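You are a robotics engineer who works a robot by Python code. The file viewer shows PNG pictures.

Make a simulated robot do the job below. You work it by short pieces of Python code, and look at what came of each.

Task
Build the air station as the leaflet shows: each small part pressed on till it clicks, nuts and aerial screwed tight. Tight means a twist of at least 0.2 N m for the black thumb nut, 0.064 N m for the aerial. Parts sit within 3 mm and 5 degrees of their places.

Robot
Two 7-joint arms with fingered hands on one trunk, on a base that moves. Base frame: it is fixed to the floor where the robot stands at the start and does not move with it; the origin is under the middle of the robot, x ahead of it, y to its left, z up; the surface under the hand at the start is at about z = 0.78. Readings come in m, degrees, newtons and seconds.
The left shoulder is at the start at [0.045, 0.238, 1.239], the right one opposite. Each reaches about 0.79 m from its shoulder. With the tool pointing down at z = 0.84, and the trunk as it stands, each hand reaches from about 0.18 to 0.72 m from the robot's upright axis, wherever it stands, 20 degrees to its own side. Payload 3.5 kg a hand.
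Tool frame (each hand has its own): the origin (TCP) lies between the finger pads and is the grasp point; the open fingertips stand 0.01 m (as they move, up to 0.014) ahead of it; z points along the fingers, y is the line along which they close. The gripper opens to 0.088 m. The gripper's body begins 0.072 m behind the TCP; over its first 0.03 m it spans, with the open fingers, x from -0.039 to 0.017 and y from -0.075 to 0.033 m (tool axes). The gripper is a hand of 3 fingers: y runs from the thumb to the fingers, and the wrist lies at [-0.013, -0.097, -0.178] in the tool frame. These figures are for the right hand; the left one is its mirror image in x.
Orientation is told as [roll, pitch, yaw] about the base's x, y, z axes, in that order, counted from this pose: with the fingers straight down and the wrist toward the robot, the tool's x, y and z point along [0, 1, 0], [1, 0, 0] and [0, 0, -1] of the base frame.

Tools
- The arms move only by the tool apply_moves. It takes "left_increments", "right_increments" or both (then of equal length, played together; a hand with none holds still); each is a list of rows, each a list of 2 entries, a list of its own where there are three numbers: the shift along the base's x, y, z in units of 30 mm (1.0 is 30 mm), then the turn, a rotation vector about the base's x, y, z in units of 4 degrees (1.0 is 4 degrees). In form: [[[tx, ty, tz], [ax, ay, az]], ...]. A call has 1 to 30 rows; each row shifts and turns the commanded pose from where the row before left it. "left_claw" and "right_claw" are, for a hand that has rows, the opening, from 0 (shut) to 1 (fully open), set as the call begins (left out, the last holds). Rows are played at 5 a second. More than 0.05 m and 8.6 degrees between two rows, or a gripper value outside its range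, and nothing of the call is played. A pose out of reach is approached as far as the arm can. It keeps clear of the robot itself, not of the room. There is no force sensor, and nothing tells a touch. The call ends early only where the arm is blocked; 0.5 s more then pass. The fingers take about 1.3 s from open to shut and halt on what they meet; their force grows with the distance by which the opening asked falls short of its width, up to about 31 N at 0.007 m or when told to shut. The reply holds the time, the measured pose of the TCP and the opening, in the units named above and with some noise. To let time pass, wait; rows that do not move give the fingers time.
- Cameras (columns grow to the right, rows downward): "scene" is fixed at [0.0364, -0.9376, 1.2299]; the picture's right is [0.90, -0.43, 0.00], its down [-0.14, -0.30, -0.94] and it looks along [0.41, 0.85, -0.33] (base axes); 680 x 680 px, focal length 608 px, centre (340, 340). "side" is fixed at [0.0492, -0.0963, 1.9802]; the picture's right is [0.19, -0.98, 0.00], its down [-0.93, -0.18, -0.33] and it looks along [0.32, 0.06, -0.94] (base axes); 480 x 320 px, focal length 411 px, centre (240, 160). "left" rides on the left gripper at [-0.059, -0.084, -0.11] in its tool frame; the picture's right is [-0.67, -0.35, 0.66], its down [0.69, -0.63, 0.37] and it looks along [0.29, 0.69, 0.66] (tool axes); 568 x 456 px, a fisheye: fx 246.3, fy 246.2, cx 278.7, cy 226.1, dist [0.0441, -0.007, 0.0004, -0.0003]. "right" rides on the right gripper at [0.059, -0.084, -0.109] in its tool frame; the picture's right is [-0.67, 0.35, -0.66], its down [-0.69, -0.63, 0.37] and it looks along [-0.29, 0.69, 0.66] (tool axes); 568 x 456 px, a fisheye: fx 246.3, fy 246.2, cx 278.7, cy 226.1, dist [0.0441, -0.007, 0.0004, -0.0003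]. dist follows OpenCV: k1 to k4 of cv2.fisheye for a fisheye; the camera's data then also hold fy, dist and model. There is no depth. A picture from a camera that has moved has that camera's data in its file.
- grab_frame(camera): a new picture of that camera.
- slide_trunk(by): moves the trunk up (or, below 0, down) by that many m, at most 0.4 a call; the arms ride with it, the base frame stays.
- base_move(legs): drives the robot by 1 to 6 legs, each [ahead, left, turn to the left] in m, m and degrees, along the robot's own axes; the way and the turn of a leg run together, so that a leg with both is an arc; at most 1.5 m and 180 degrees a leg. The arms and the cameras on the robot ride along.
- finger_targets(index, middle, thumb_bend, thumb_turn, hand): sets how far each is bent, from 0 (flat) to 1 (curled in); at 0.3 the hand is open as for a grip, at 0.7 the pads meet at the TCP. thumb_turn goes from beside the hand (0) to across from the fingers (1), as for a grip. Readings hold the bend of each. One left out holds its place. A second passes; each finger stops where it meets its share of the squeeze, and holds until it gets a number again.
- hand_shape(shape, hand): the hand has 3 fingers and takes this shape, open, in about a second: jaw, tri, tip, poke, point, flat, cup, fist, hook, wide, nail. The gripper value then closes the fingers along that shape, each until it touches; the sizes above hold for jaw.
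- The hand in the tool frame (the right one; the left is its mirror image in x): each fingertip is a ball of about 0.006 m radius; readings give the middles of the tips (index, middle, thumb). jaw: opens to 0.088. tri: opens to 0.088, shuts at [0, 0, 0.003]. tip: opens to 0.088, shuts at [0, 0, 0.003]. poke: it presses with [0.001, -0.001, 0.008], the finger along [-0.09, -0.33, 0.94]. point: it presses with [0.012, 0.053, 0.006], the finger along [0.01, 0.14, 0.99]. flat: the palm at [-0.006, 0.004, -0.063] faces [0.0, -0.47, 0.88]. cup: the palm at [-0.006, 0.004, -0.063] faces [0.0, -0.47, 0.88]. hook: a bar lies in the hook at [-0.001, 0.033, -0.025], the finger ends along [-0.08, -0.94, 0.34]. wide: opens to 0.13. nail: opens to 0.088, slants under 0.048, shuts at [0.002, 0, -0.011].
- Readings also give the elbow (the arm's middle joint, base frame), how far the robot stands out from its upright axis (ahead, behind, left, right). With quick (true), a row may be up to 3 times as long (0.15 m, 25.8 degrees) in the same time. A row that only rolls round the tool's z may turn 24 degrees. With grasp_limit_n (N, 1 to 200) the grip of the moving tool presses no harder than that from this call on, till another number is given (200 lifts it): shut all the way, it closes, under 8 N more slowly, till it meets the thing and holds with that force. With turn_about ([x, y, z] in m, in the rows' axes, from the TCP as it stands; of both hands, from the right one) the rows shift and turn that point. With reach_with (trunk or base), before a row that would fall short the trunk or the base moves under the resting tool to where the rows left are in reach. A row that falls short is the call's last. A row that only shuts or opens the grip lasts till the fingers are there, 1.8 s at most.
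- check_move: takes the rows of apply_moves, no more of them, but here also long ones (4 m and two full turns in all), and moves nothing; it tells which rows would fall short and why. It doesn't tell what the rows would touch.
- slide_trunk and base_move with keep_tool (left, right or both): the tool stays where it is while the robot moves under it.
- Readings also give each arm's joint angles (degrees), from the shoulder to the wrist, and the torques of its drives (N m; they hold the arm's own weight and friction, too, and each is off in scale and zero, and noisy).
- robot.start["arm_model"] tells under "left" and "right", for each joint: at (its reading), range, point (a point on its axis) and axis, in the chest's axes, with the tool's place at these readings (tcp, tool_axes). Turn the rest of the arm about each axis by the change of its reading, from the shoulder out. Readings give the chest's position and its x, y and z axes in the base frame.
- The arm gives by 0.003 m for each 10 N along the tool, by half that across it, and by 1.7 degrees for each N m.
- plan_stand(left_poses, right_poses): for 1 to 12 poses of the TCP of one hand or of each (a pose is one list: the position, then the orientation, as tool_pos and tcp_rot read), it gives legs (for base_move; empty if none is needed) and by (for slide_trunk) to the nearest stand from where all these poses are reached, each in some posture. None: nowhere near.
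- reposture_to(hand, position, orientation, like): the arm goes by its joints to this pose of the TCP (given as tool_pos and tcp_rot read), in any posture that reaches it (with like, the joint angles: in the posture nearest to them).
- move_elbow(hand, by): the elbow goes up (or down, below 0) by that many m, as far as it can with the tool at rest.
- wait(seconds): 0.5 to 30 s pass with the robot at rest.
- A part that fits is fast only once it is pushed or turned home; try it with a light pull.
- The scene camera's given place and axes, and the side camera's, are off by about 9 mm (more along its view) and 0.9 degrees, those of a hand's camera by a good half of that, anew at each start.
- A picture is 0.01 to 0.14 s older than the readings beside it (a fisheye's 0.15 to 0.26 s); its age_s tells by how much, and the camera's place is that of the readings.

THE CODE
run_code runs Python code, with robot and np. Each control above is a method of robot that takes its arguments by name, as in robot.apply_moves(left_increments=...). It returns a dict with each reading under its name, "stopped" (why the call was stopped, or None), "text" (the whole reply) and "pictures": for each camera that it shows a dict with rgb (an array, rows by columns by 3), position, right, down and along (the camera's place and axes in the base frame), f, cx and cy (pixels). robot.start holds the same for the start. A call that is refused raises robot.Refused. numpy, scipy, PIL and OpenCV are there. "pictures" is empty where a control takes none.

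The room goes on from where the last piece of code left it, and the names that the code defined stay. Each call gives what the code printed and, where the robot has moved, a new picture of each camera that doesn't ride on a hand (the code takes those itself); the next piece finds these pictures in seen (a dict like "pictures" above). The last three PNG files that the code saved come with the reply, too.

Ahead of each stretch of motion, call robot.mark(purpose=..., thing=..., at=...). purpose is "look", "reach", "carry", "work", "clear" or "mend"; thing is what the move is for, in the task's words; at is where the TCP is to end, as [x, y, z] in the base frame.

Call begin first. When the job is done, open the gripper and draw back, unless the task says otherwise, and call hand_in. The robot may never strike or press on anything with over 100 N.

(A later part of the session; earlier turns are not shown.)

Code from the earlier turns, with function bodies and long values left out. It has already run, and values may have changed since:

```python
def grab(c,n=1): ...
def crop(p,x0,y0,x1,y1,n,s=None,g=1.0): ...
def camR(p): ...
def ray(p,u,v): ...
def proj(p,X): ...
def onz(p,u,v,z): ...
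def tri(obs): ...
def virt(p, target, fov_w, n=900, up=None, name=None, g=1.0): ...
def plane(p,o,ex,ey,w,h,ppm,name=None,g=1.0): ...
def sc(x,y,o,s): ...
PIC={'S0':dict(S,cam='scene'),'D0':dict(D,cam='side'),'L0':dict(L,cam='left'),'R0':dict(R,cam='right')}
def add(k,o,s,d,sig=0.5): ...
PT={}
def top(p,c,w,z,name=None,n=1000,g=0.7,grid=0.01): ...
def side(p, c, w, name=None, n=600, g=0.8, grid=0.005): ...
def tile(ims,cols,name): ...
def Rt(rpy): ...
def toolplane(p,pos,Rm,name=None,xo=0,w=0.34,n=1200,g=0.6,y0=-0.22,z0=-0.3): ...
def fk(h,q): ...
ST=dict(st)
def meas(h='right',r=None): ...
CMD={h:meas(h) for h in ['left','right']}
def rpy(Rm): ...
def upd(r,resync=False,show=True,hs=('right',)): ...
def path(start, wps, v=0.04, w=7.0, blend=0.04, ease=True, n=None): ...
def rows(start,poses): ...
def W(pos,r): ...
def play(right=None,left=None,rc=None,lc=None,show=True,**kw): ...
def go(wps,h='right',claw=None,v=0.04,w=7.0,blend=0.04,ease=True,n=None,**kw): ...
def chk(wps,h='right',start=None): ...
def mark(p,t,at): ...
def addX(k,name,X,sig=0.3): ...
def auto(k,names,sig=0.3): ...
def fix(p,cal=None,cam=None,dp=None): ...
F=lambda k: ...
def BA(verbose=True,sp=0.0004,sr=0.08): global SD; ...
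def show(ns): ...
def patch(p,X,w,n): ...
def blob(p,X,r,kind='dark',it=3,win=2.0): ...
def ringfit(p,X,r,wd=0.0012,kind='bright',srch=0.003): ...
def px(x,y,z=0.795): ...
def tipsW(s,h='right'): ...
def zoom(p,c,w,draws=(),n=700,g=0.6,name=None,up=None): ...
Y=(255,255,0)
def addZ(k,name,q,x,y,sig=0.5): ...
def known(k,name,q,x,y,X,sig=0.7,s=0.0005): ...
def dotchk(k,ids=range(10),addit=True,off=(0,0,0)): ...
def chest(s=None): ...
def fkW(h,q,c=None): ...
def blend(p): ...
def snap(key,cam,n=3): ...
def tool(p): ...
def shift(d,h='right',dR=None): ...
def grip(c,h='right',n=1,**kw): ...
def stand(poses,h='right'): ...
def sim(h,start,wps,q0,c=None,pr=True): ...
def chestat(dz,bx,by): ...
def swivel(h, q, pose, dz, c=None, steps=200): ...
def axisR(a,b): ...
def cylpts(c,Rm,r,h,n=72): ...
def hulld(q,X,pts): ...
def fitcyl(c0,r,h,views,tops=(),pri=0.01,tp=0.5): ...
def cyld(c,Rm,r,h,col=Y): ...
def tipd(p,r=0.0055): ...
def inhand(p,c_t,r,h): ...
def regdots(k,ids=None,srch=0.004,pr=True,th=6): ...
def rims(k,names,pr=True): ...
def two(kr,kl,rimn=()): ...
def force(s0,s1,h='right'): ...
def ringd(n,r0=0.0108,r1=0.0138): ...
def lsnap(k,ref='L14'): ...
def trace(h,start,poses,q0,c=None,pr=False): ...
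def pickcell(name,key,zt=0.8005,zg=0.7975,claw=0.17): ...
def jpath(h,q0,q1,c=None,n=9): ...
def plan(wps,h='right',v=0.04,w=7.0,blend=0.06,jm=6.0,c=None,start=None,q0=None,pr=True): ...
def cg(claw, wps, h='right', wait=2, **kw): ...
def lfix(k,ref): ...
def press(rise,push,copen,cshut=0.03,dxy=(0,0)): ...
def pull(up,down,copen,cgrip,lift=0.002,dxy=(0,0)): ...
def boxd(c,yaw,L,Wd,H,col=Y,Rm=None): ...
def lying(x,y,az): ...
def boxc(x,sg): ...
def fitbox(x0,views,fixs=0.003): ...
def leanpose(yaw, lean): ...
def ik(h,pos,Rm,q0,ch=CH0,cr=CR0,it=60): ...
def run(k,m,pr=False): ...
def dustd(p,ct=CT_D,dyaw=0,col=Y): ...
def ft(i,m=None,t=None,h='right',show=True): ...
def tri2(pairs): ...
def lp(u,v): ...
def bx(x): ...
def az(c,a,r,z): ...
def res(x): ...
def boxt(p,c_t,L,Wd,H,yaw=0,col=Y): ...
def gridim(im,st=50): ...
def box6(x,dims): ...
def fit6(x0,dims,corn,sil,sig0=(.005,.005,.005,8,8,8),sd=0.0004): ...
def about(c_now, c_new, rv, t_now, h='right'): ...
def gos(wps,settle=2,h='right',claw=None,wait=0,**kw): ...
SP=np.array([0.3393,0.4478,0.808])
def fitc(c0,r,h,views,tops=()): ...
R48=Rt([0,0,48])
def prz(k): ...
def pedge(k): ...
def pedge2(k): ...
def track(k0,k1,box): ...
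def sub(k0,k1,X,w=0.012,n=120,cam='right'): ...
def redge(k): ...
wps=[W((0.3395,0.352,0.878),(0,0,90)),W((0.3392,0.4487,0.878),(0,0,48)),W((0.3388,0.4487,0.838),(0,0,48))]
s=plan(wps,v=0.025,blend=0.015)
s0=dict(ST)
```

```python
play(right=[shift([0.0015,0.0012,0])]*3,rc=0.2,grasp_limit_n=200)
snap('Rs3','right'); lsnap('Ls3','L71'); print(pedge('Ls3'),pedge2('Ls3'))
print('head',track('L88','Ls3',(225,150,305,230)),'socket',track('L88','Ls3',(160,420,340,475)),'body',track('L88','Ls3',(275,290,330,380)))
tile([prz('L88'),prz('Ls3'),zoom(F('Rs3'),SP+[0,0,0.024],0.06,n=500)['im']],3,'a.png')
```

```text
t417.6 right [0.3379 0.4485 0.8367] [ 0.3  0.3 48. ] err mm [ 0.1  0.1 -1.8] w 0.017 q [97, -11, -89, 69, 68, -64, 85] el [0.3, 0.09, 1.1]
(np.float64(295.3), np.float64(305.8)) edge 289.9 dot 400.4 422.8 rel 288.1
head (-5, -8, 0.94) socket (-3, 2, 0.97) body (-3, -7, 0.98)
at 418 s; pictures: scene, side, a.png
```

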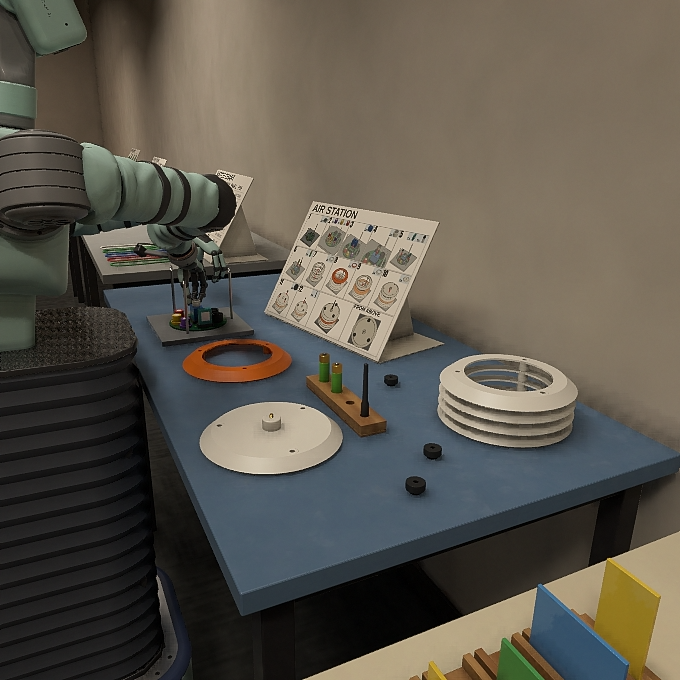

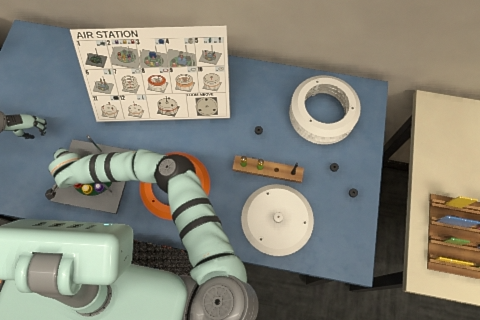

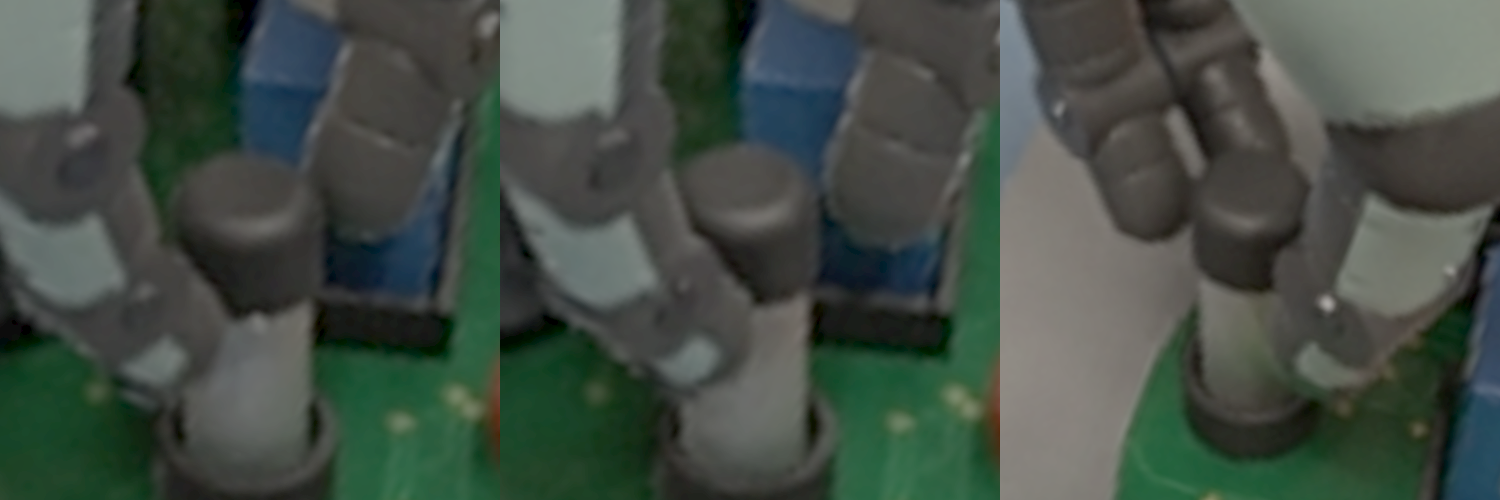

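```python
mark('mend','probe',(0.338,0.4485,0.857))
grip(0.0,grasp_limit_n=2)
snap('Rs4','right'); lsnap('Ls4','L71'); print(pedge('Ls4'))
tile([prz('Ls3'),prz('Ls4'),zoom(F('Rs4'),SP+[0,0,0.024],0.06,n=500)['im']],3,'a.png'); print(ST['right_fingertips'],ST['right_bend'])
```

```text
t418.5 right [0.3379 0.4486 0.8368] [ 0.3  0.3 48. ] err mm [ 0.1  0.2 -1.7] w 0.0069 q [97, -11, -89, 69, 68, -64, 85] el [0.3, 0.09, 1.1]
(np.float64(293.1), np.float64(308.5))
[[0.0064, 0.0112, 0.0037], [-0.0087, 0.0108, 0.0036], [-0.0002, -0.011, 0.0028]] [0.65, 0.65, 0.67, 1.0]
at 418 s; pictures: scene, side, a.png
```

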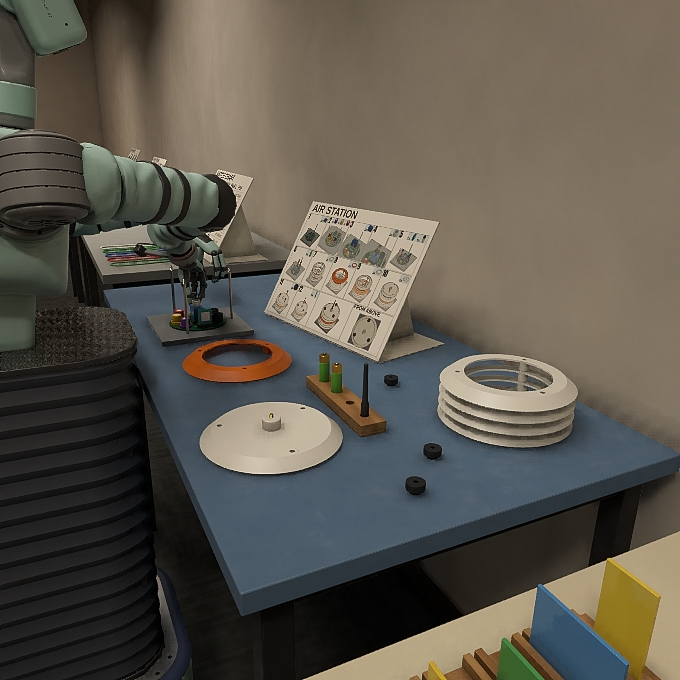

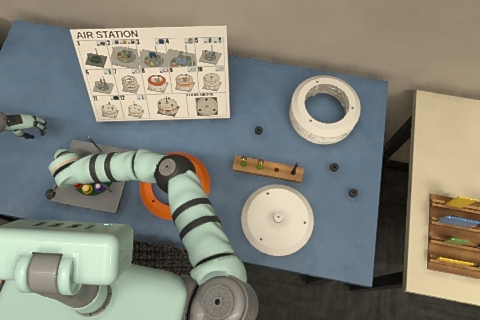

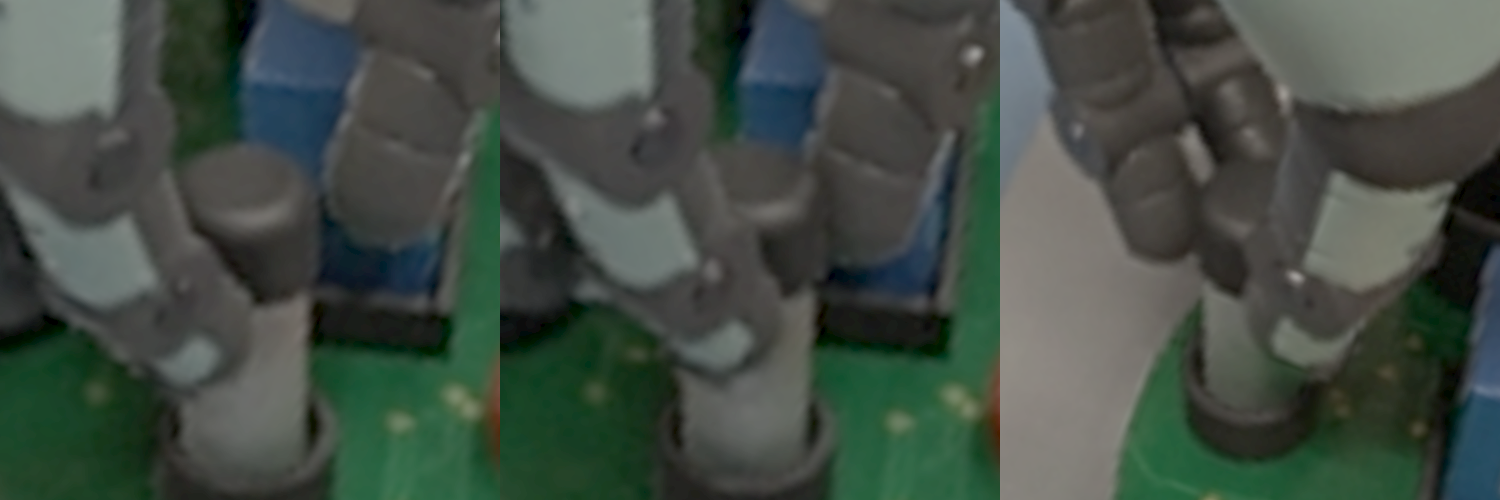

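```python
p0=CMD['right'][0].copy()
s=path(CMD['right'],[shift([0,0,0.021])],v=0.008,ease=False); top_=s[-1]
s2=path(top_,[(p0+[0,0.0005,0.0095],top_[1])],v=0.006,ease=False)
play(right=s+[s[-1]]+s2+[s2[-1]]*2)
snap('Rs5','right'); lsnap('Ls5','L71')
SR=np.array([0.3396,0.4479,0.8074])
a=zoom(lfix('Ls5','L71'),SR+[0,0,0.01],0.05,n=700)['im']; b=zoom(F('Rs5'),SR+[0,0,0.01],0.05,n=700)['im']
tile([a,b],2,'a.png')
```

```text
t420.1 right [0.3373 0.4505 0.8465] [ 0.3  0.3 48. ] err mm [-0.5  1.6 -1.5] w 0.0074 q [98, -10, -88, 69, 69, -65, 85] el [0.3, 0.09, 1.1]
at 420 s; pictures: scene, side, a.png
```

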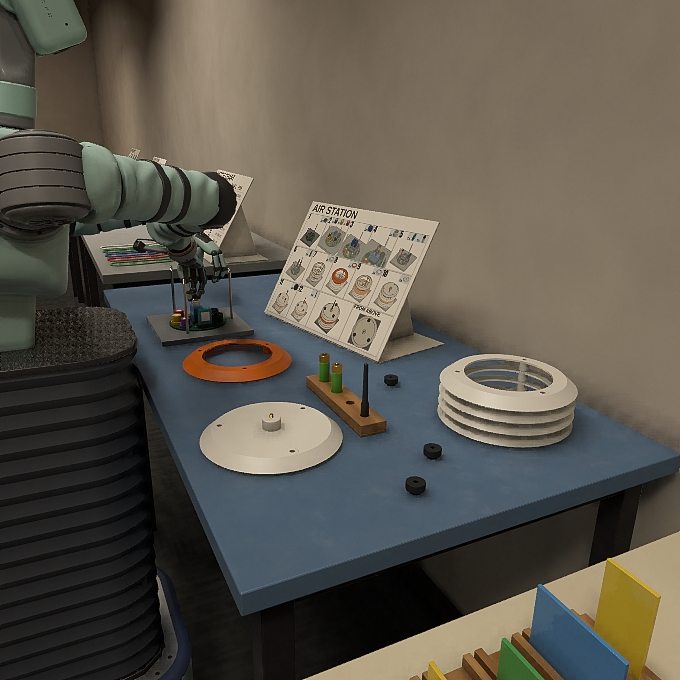

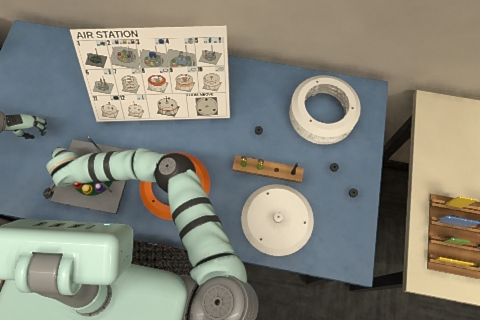

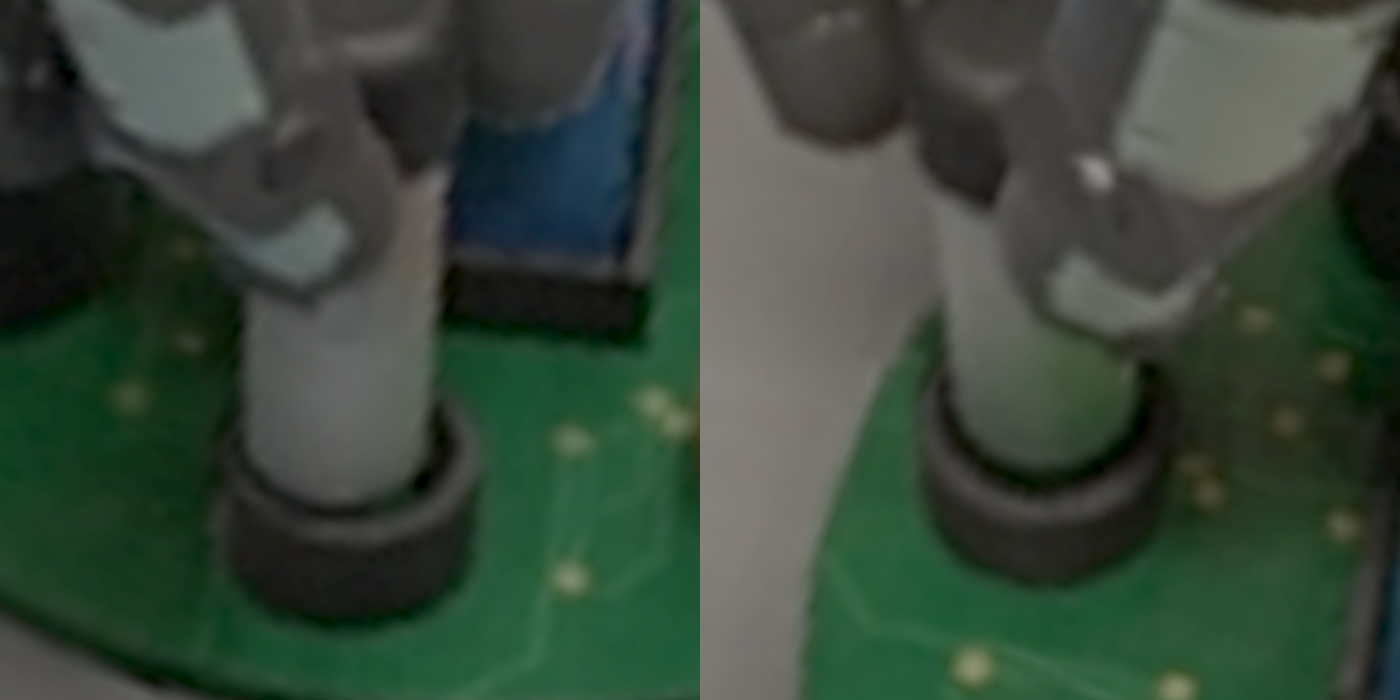

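```python
qa=zoom(lfix('Ls5','L71'),SR+[0,0,0.01],0.05,n=700); qb=zoom(F('Rs5'),SR+[0,0,0.01],0.05,n=700)
A=np.array([qa['right'][:2],qb['right'][:2]]); print(A)
d=np.linalg.solve(A,np.array([14,2])*0.05/700); print(d)
d=np.clip(d,-0.0015,0.0015)
gos([shift([d[0],d[1],-0.0005]),shift([d[0],d[1],-0.005])],settle=2,v=0.002,ease=False,blend=0)
snap('Rs6','right'); lsnap('Ls6','L71')
a=zoom(lfix('Ls6','L71'),SR+[0,0,0.01],0.05,n=700)['im']; b=zoom(F('Rs6'),SR+[0,0,0.01],0.05,n=700)['im']
tile([a,b],2,'a.png')
```

```text
[[-0.987  -0.1609]
 [ 0.2282 -0.9736]]
[-0.001  -0.0004]
t421.2 right [0.3374 0.4496 0.8404] [ 0.3  0.3 48. ] err mm [ 0.6  1.1 -2.6] w 0.0075 q [97, -11, -89, 69, 68, -65, 85] el [0.3, 0.09, 1.1]
at 421 s; pictures: scene, side, a.png
```

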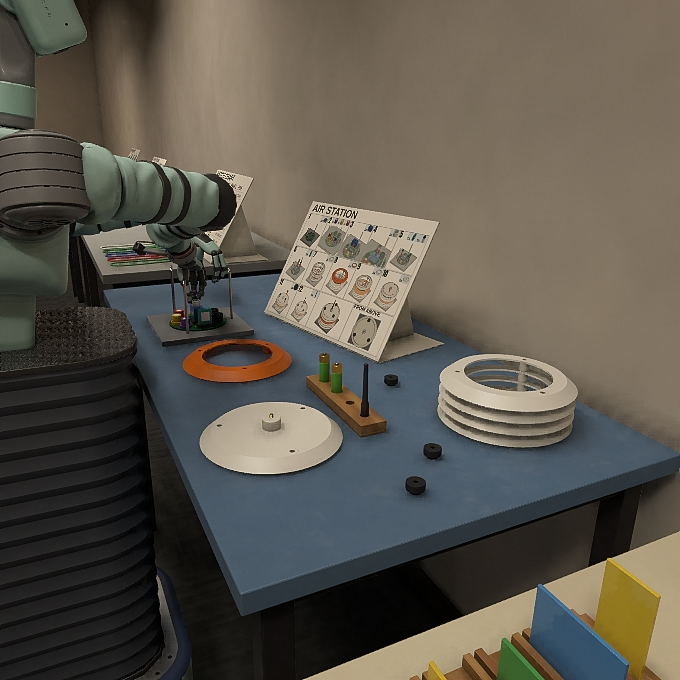

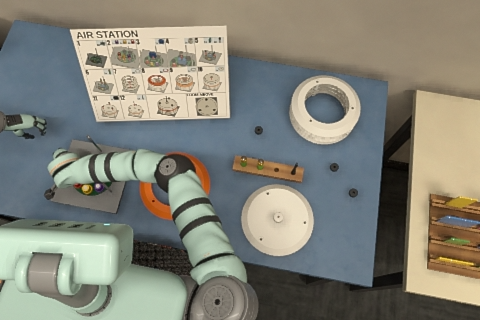

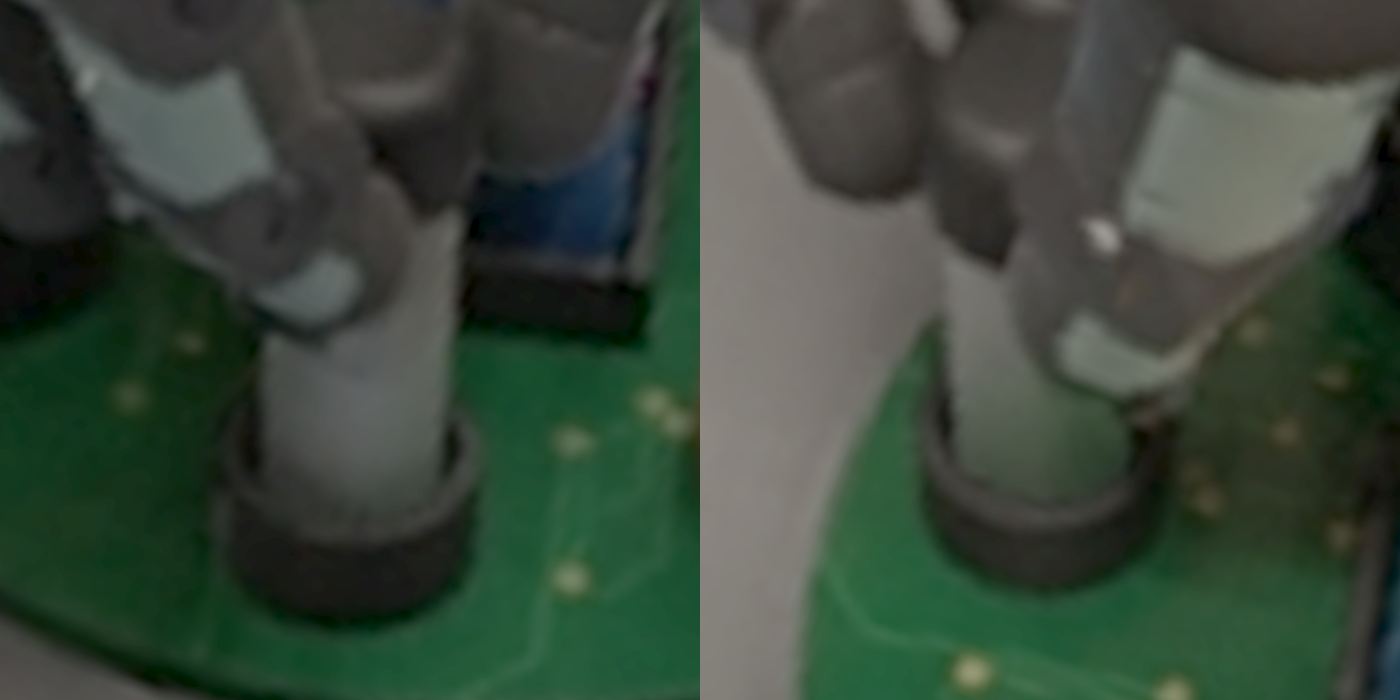

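```python
gos([W((0.3372,0.4482,0.8388),R48)],settle=1,v=0.003,ease=False)
mark('work','probe',(0.3374,0.4485,0.846))
cg(0.2,[W((0.3376,0.4483,0.8545),R48)],wait=2,v=0.008,ease=False,grasp_limit_n=200)
s0=dict(ST); lsnap('Ls7','L71'); print(pedge('Ls7'),pedge2('Ls7'))
tile([prz('Ls3'),prz('Ls7')],2,'a.png')
```

```text
t421.9 right [0.336  0.4495 0.8373] [ 0.2  0.3 47.9] err mm [-1.2  1.3 -1.5] w 0.0081 q [97, -11, -89, 69, 68, -64, 85] el [0.3, 0.09, 1.1]
t423.9 right [0.3378 0.4485 0.8517] [ 0.1  0.3 48. ] err mm [ 0.2  0.2 -2.8] w 0.0154 q [98, -10, -87, 71, 70, -66, 85] el [0.3, 0.09, 1.11]
(np.float64(294.7), np.float64(309.9)) edge 308.1 dot 400.1 422.1 rel 307.0
at 424 s; pictures: scene, side, a.png
```

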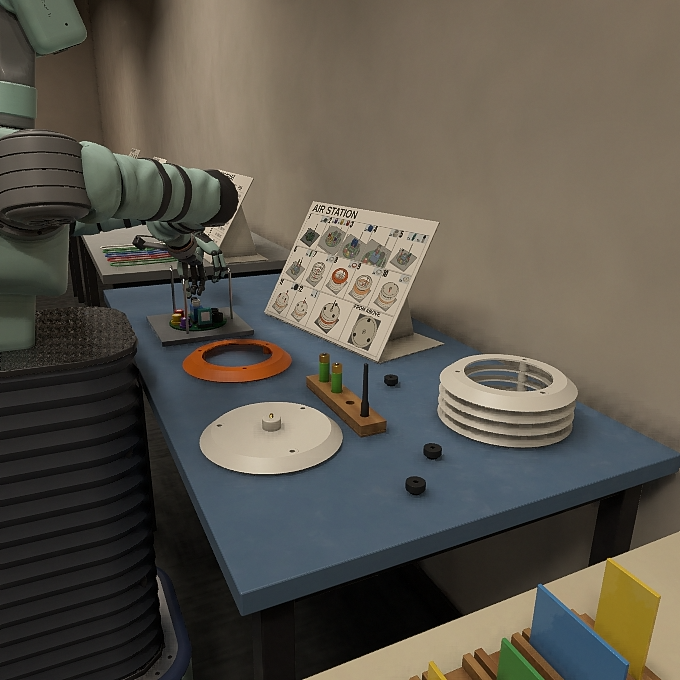

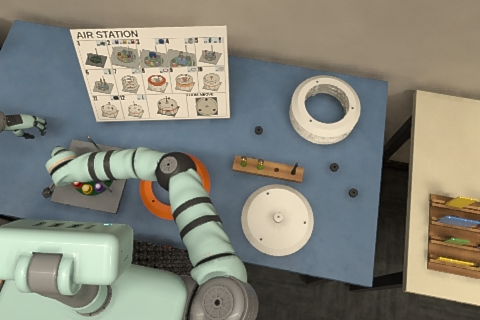

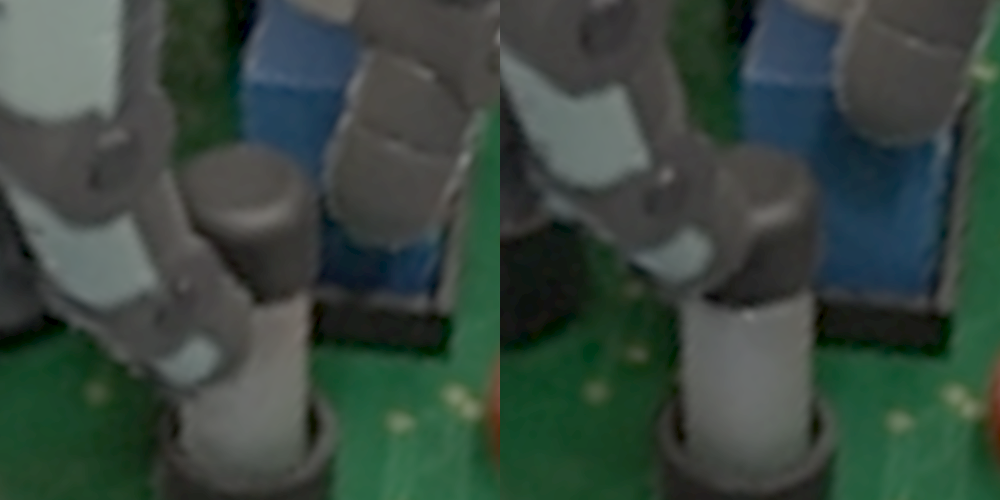

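```python
cg(0.02,[W((0.3376,0.4486,0.8405),R48)],wait=2,v=0.004,ease=False)
print(force(s0,ST).round(1)); lsnap('Ls8','L71'); print(pedge('Ls8'),pedge2('Ls8'))
tile([prz('Ls7'),prz('Ls8')],2,'a.png')
```

```text
t426.0 right [0.3359 0.449  0.8486] [ 0.2  0.1 48. ] err mm [-1.7  0.4  8.1] w 0.0031 q [98, -10, -88, 69, 69, -65, 84] el [0.3, 0.09, 1.1]
[ 0.3  2.5 17.7]
(np.float64(305.1), np.float64(301.0)) edge 316.0 dot 390.5 427.6 rel 309.4
at 426 s; pictures: scene, side, a.png
```

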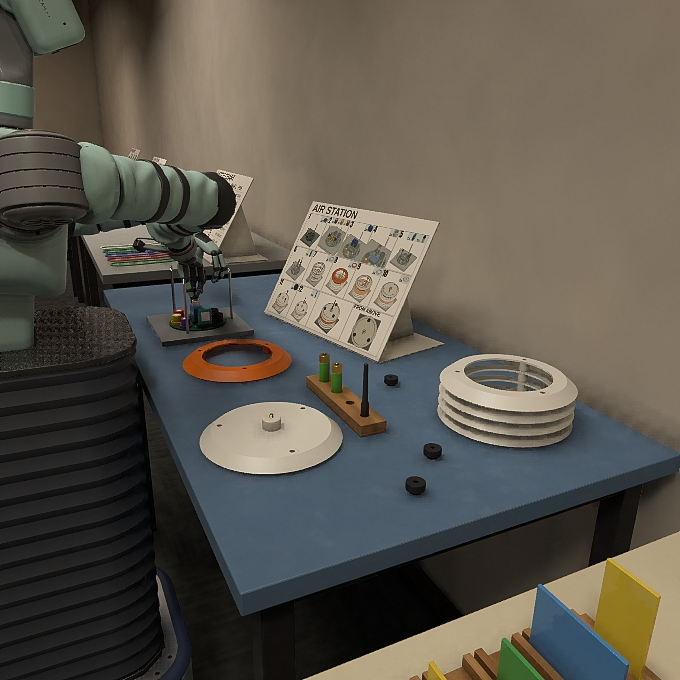

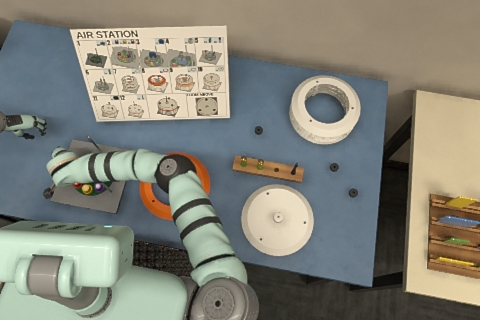

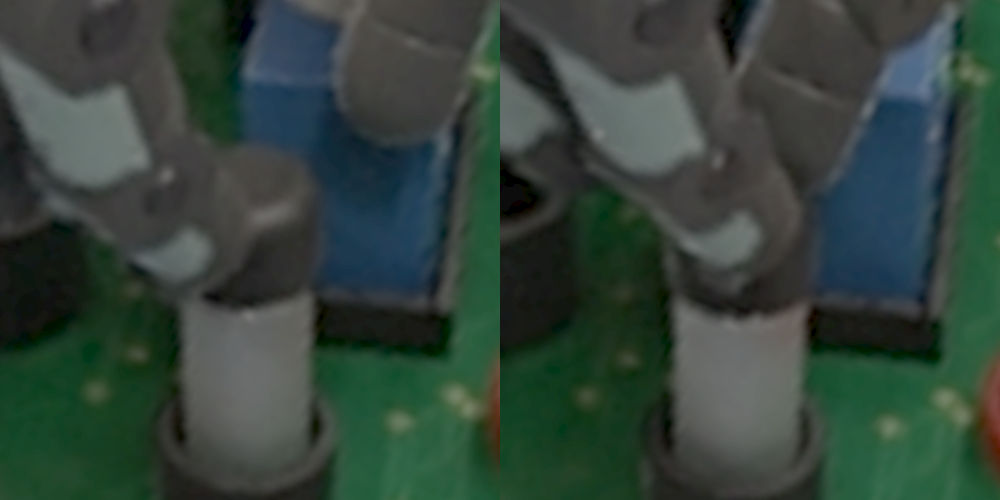

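```python
lsnap('Ls9','L71'); print(pedge('Ls9'),pedge2('Ls9'))
for k in ['L88','Ls7','Ls8','Ls9']:
    print(k,'socket',track('L88',k,(160,420,340,475)),'edge',track('L88',k,(235,295,325,345)))
tile([prz('L88'),prz('Ls9')],2,'a.png')
```

```text
(np.float64(305.0), np.float64(301.0)) edge 316.5 dot 390.3 427.6 rel 309.9
L88 socket (0, 0, 1.0) edge (0, 0, 1.0)
Ls7 socket (0, -1, 0.99) edge (1, -9, 0.97)
Ls8 socket (-10, 4, 0.96) edge (-5, 1, 0.96)
Ls9 socket (-10, 4, 0.96) edge (-5, 1, 0.96)
at 426 s; pictures: a.png
```

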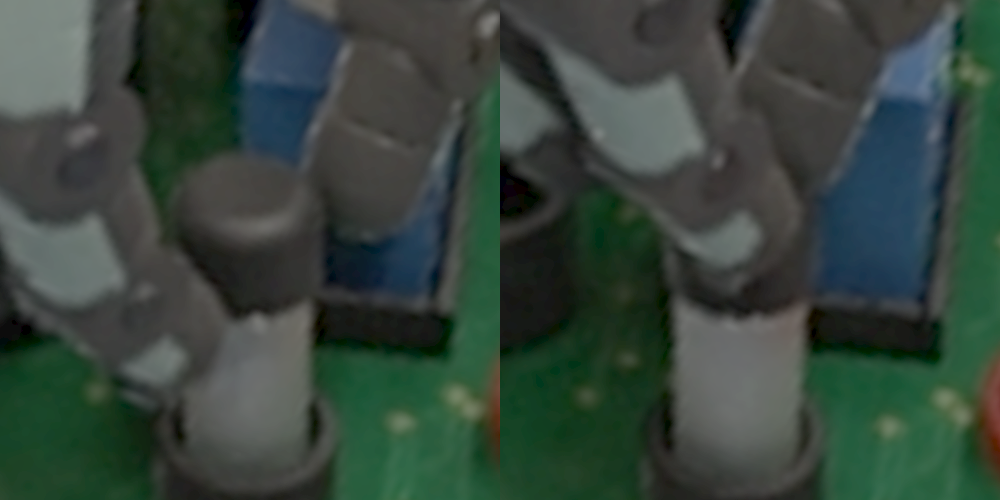

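```python
ks=[k for k in PIC if PIC[k].get('cam')=='left' and PIC[k]['st']['time']>368]
ks.sort(key=lambda k:PIC[k]['st']['time'])
for k in ks:
    s=PIC[k]['st']
    try:
        print(k,'%.1f'%s['time'],np.round(s['right_tool_pos'],4),s['right_gripper_width'],pedge2(k),'socket',track('L88',k,(160,420,340,475)),'edge',track('L88',k,(235,295,325,345)))
    except Exception as e: print(k,e)
```

```text
L82 369.2 [0.3392 0.4477 0.8432] 0.008 edge 293.2 dot 400.8 422.1 rel 292.0 socket (1, -2, 0.98) edge (-6, -23, 0.79)
L83 383.9 [0.3383 0.4481 0.8484] 0.0078 edge 295.1 dot 400.9 422.5 rel 293.5 socket (-6, -25, 0.5) edge (-11, -25, 0.72)
L84 385.4 [0.3402 0.4504 0.8477] 0.0058 edge 289.9 dot 400.4 422.5 rel 288.4 socket (-17, -20, 0.74) edge (-20, -15, 0.81)
L85 386.2 [0.3388 0.4516 0.8451] 0.0058 edge 310.0 dot 400.1 422.0 rel 309.0 socket (-10, 4, 0.81) edge (-14, 0, 0.83)
L86 387.7 [0.338  0.4515 0.8412] 0.0058 edge 288.6 dot 400.6 421.9 rel 287.7 socket (0, -2, 0.98) edge (1, 25, 0.66)
Lp0 390.1 [0.3389 0.4494 0.8524] 0.0189 edge 307.5 dot 400.9 422.9 rel 305.6 socket (1, -1, 0.98) edge (2, -10, 0.95)
La 392.6 [0.3385 0.4498 0.8475] 0.0007 edge 317.0 dot 394.1 424.5 rel 313.5 socket (-8, 2, 0.98) edge (-8, 1, 0.96)
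Lb 393.9 [0.3374 0.4483 0.8476] 0.0039 edge 322.8 dot 393.3 427.5 rel 316.4 socket (-9, 5, 0.98) edge (-9, 5, 0.96)
Lc 395.2 [0.3372 0.448  0.8476] 0.0028 edge 323.5 dot 391.5 430.4 rel 314.1 socket (-11, 8, 0.97) edge (-12, 8, 0.96)
Lq1 397.9 [0.3385 0.4489 0.8378] 0.0173 edge 315.4 dot 400.8 423.0 rel 313.5 socket (-1, 1, 0.99) edge (0, 0, 0.99)
Lq2 399.0 [0.3385 0.4489 0.8379] 0.0057 edge 329.5 dot 400.6 423.2 rel 327.3 socket (-1, 1, 0.98) edge (1, 0, 0.77)
Lq3 399.7 [0.3385 0.4489 0.8378] 0.0058 edge 332.0 dot 400.4 422.4 rel 330.6 socket (-1, 0, 0.98) edge (1, -1, 0.76)
Lq4 402.6 [0.3395 0.4482 0.8755] 0.0183 edge 315.2 dot 399.7 421.9 rel 314.3 socket (-1, 0, 0.98) edge (-1, -1, 0.95)
Lr1 406.7 [0.3393 0.3533 0.8372] 0.0194 edge 316.1 dot 400.1 423.0 rel 314.2 socket (-2, 1, 0.97) edge (-1, 0, 0.98)
Lr2 408.2 [0.3394 0.3533 0.8373] 0.0095 edge 315.9 dot 400.5 422.7 rel 314.2 socket (-2, 2, 0.98) edge (-1, 0, 0.98)
Lr3 409.5 [0.3382 0.3519 0.8355] 0.0106 edge 315.3 dot 399.7 421.4 rel 315.0 socket (-2, 0, 0.97) edge (-2, -1, 0.93)
L87 409.5 [0.3382 0.3519 0.8355] 0.0106 edge 315.3 dot 399.7 421.5 rel 314.8 socket (-2, 0, 0.97) edge (-2, -1, 0.93)
L88 414.7 [0.3386 0.4505 0.8364] 0.018 edge 315.3 dot 401.1 422.7 rel 313.6 socket (0, 0, 1.0) edge (0, 0, 1.0)
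Ls1 415.6 [0.3387 0.4506 0.8365] 0.0105 edge 288.6 dot 400.5 421.8 rel 287.8 socket (-1, 0, 0.99) edge (1, -2, 0.82)
Ls2 416.5 [0.3356 0.4474 0.8366] 0.0101 edge 312.9 dot 399.9 422.8 rel 311.1 socket (3, -3, 0.95) edge (20, -10, 0.69)
Ls3 417.6 [0.3379 0.4485 0.8367] 0.017 edge 289.9 dot 400.4 422.8 rel 288.1 socket (-3, 2, 0.97) edge (-2, -10, 0.86)
Ls4 418.5 [0.3379 0.4486 0.8368] 0.0069 edge 325.6 dot 399.8 422.5 rel 324.1 socket (-2, 0, 0.98) edge (3, -12, 0.71)
Ls5 420.1 [0.3373 0.4505 0.8465] 0.0074 edge 314.0 dot 400.5 422.1 rel 312.9 socket (-7, 0, 0.82) edge (-7, 2, 0.8)
Ls6 421.2 [0.3374 0.4496 0.8404] 0.0075 edge 343.3 dot 400.6 422.6 rel 341.8 socket (2, -2, 0.97) edge (4, 25, 0.79)
Ls7 423.9 [0.3378 0.4485 0.8517] 0.0154 edge 308.1 dot 400.1 422.1 rel 307.0 socket (0, -1, 0.99) edge (1, -9, 0.97)
Ls8 426.0 [0.3359 0.449  0.8486] 0.0031 edge 316.0 dot 390.5 427.6 rel 309.4 socket (-10, 4, 0.96) edge (-5, 1, 0.96)
Ls9 426.0 [0.3359 0.449  0.8486] 0.0031 edge 316.5 dot 390.3 427.6 rel 309.9 socket (-10, 4, 0.96) edge (-5, 1, 0.96)
at 426 s; pictures: none, as the robot has not moved
```

```python
gos([shift([0.0018,0.0006,-0.002])],settle=1,v=0.002,ease=False)
print(force(s0,ST).round(1)); lsnap('Lt1','L71'); k='Lt1'
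print(pedge2(k),'socket',track('L88',k,(160,420,340,475)),'edge',track('L88',k,(235,295,325,345)))
tile([prz('L88'),prz(k)],2,'a.png')
```

```text
t427.1 right [0.3383 0.4496 0.8496] [ 0.1  0.1 47.8] err mm [-1.1  0.4 11.1] w 0.0002 q [98, -11, -87, 68, 69, -65, 83] el [0.3, 0.09, 1.1]
[-0.2  2.7 24.9]
edge 317.6 dot 388.3 429.9 rel 308.7 socket (-12, 8, 0.96) edge (-8, 2, 0.96)
at 427 s; pictures: scene, side, a.png
```

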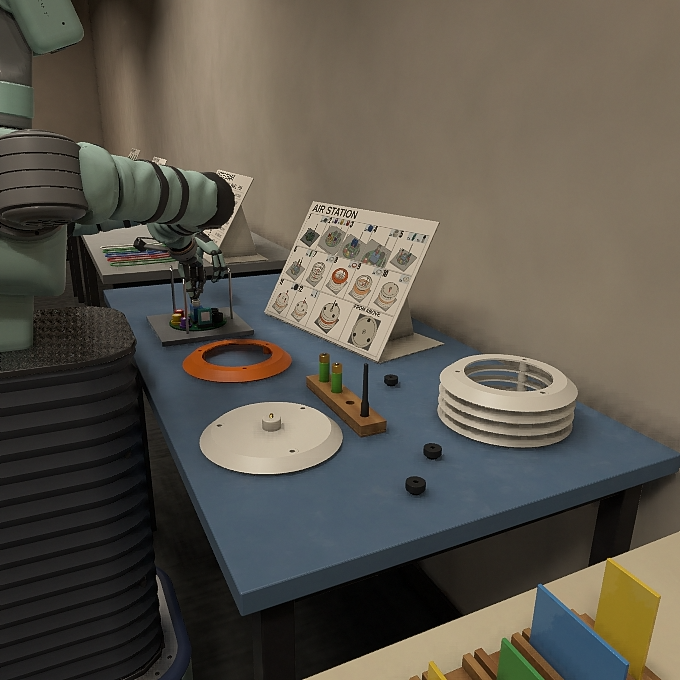

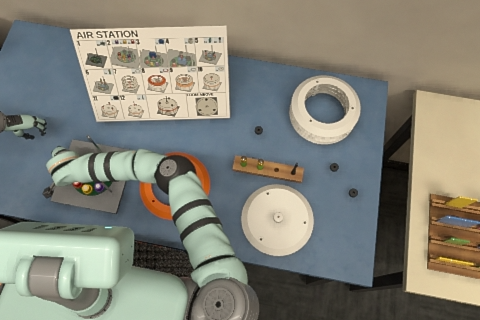

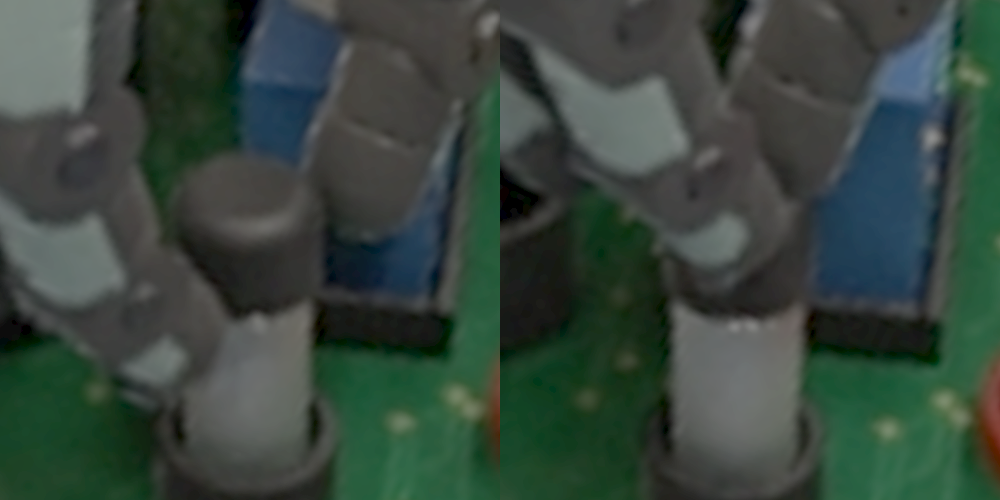

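```python
gos([W((0.339,0.4488,0.8545),R48)],settle=1,v=0.005,ease=False)
lsnap('Lt2','L71'); snap('Rt2','right'); k='Lt2'
print(pedge(k),pedge2(k),'socket',track('L88',k,(160,420,340,475)),'edge',track('L88',k,(235,295,325,345)))
tile([prz('L88'),prz(k),zoom(F('Rt2'),SP+[0,0,0.024],0.06,n=500)['im']],3,'a.png')
```

```text
t428.4 right [0.3383 0.4503 0.8528] [ 0.1  0.4 48.1] err mm [-0.7  1.5 -1.7] w 0.0012 q [99, -10, -88, 70, 70, -65, 85] el [0.3, 0.09, 1.11]
(np.float64(307.4), np.float64(305.1)) edge 322.7 dot 397.2 427.8 rel 315.8 socket (-4, 7, 0.97) edge (-5, 6, 0.94)
at 428 s; pictures: scene, side, a.png
```

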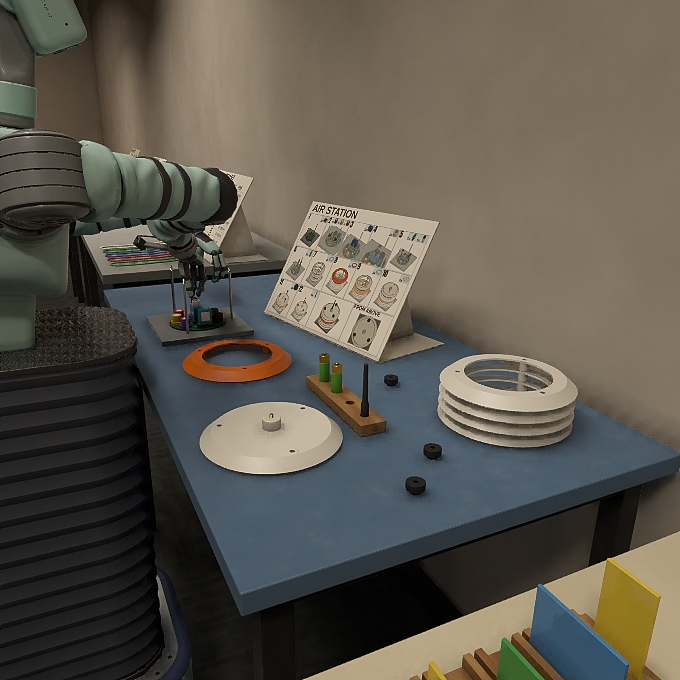

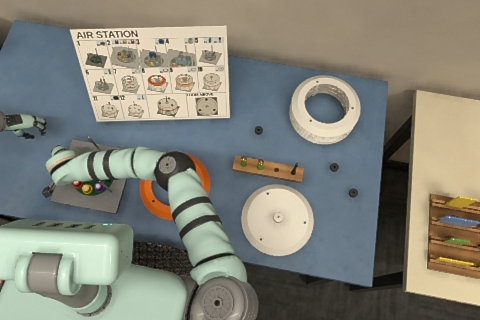

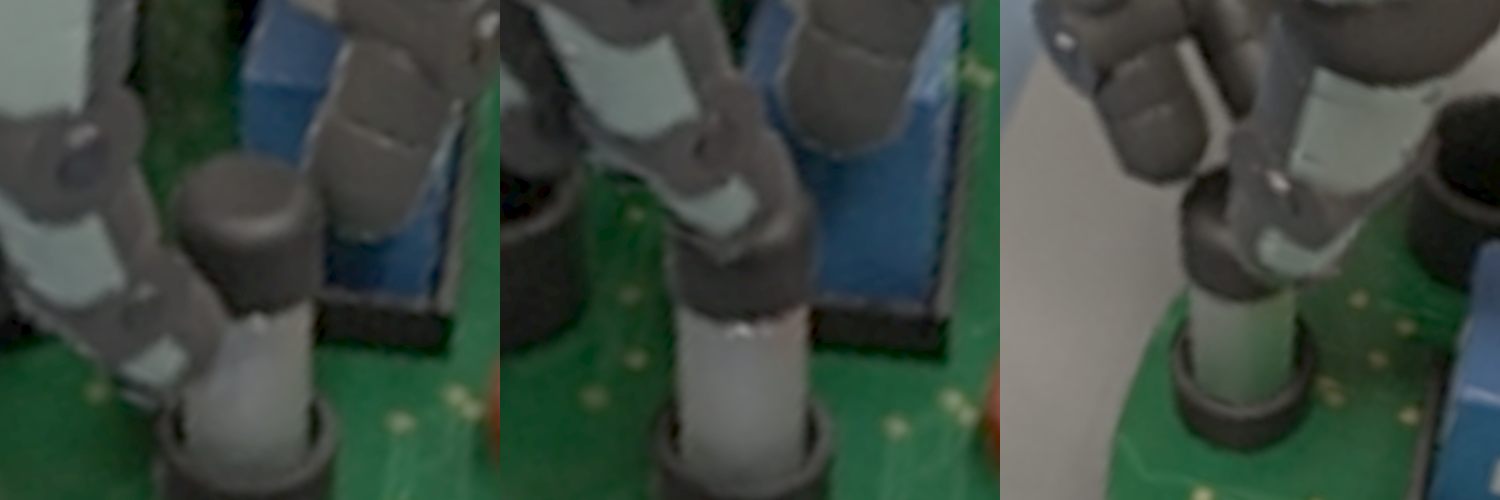

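```python
B1=PT['bat1']+[0.001,0.001,0]
GO=np.array([-0.0018,-0.0003,0])
R15=Rt((0,0,15))
tb=B1-R15@GO
mark('reach','battery',(tb[0],tb[1],0.842))
wps=[W((0.340,0.447,0.945),(0,0,50)),W((0.43,0.25,0.965),(0,0,45)),W((tb[0],tb[1]+0.02,0.94),(0,0,18)),W((tb[0],tb[1],0.882),R15)]
s=plan(wps,v=0.04,blend=0.04)
print(len(s))
```

```text
rows 20 q2 max 75 q range [79, -10, -88, 70, 61, -71, 78] [107, 75, -81, 126, 81, -62, 89] end [79, 74, -85, 124, 61, -62, 89] ikerr 0.0000 elbow z min 1.11 end el [ 0.24 -0.31  1.16]
20
at 428 s; pictures: none, as the robot has not moved
```

```python
play(right=s+[s[-1]]*1,rc=0.34)
snap('R107','right'); lsnap('L89','L71'); k='L89'
print(pedge(k),pedge2(k),'socket',track('L88',k,(160,420,340,475)),'edge',track('L88',k,(235,295,325,345)))
p=F('R107')
dr=[]
for n in ['bat1','bat2']:
    dr+=[('circ',PT[n],0.008,Y),('circ',np.array([PT[n][0],PT[n][1],0.7995]),0.008,Y)]
zoom(p,PT['bat1']+[0,-0.015,-0.02],0.14,dr,n=1000,name='a.png');
```

```text
t432.8 right [ 0.4529 -0.0327  0.8796] [-0.1  0.2 15. ] err mm [-1.   0.6 -2.4] w 0.0279 q [80, 73, -86, 125, 60, -63, 90] el [0.24, -0.31, 1.16]
(np.float64(308.2), np.float64(307.6)) edge 322.2 dot 399.5 426.9 rel 316.3 socket (-2, 5, 0.97) edge (-1, 4, 0.95)
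at 433 s; pictures: scene, side, a.png
```

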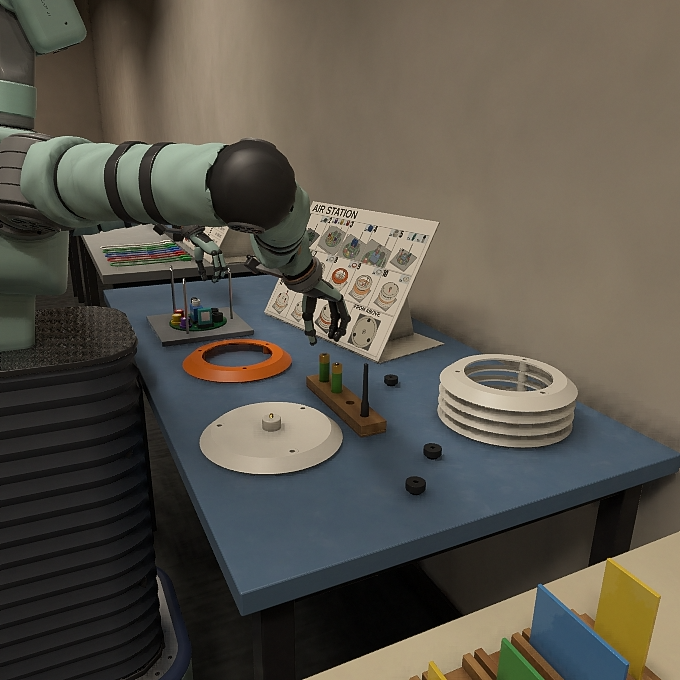

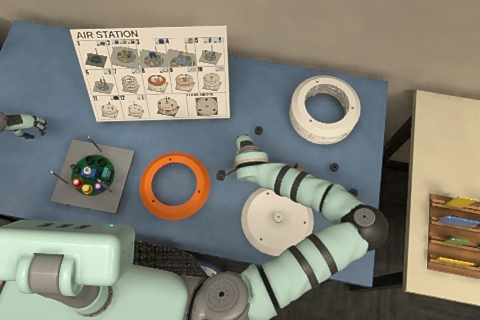

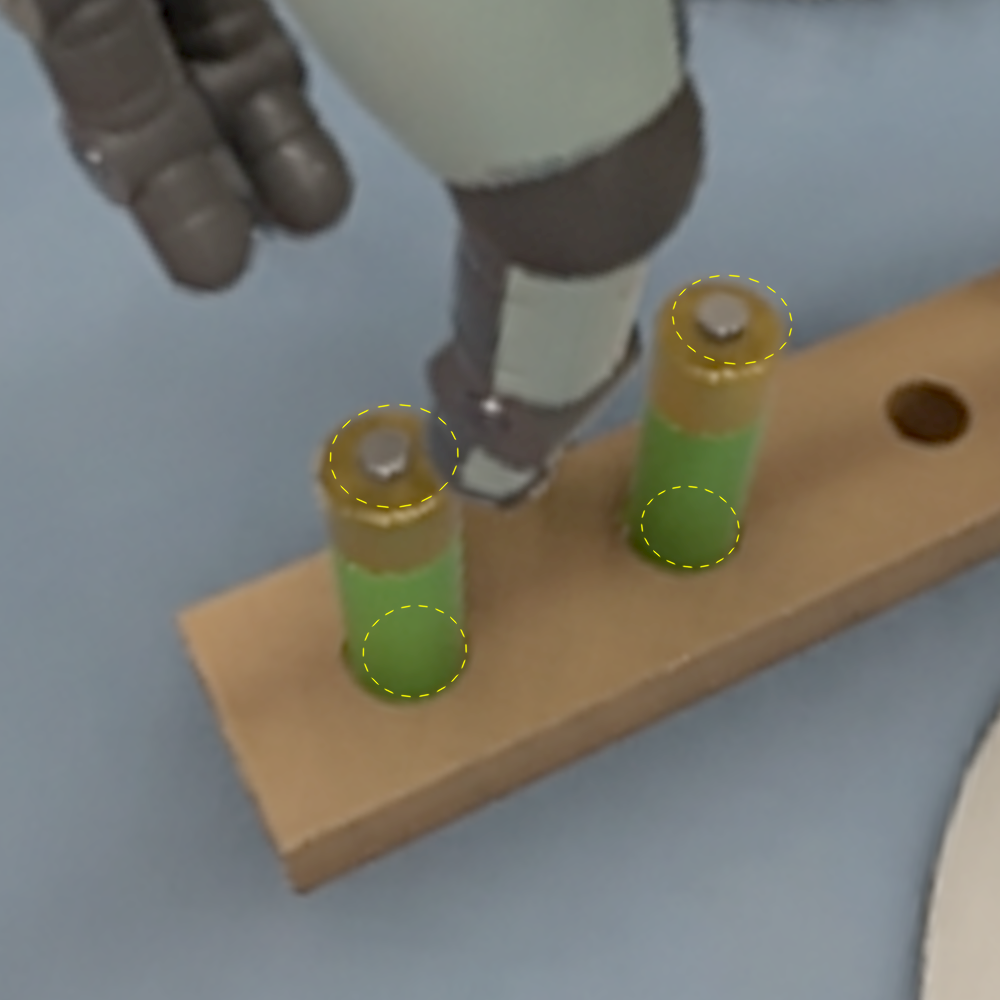

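```python
q=zoom(p,PT['bat1']+[0,-0.015,-0.02],0.14,(),n=1000)
for uv in [(384,450),(722,314)]:
    print([onz(q,*uv,z).round(4) for z in (0.849,0.851,0.853)])
print(onz(q,929,412,0.7995))
q2=zoom(F('R82'),PT['bat1']+[0,-0.025,-0.02],0.14,(),n=1000,name='a.png')
print(PIC['R82']['st']['right_tool_pos'])
```

```text
[array([ 0.4552, -0.0356,  0.849 ]), array([ 0.4538, -0.0351,  0.851 ]), array([ 0.4524, -0.0346,  0.853 ])]
[array([ 0.4551, -0.0862,  0.849 ]), array([ 0.4537, -0.085 ,  0.851 ]), array([ 0.4522, -0.0838,  0.853 ])]
[ 0.4543 -0.1361  0.7995]
[0.4522, -0.1359, 0.8598]
at 433 s; pictures: a.png
```

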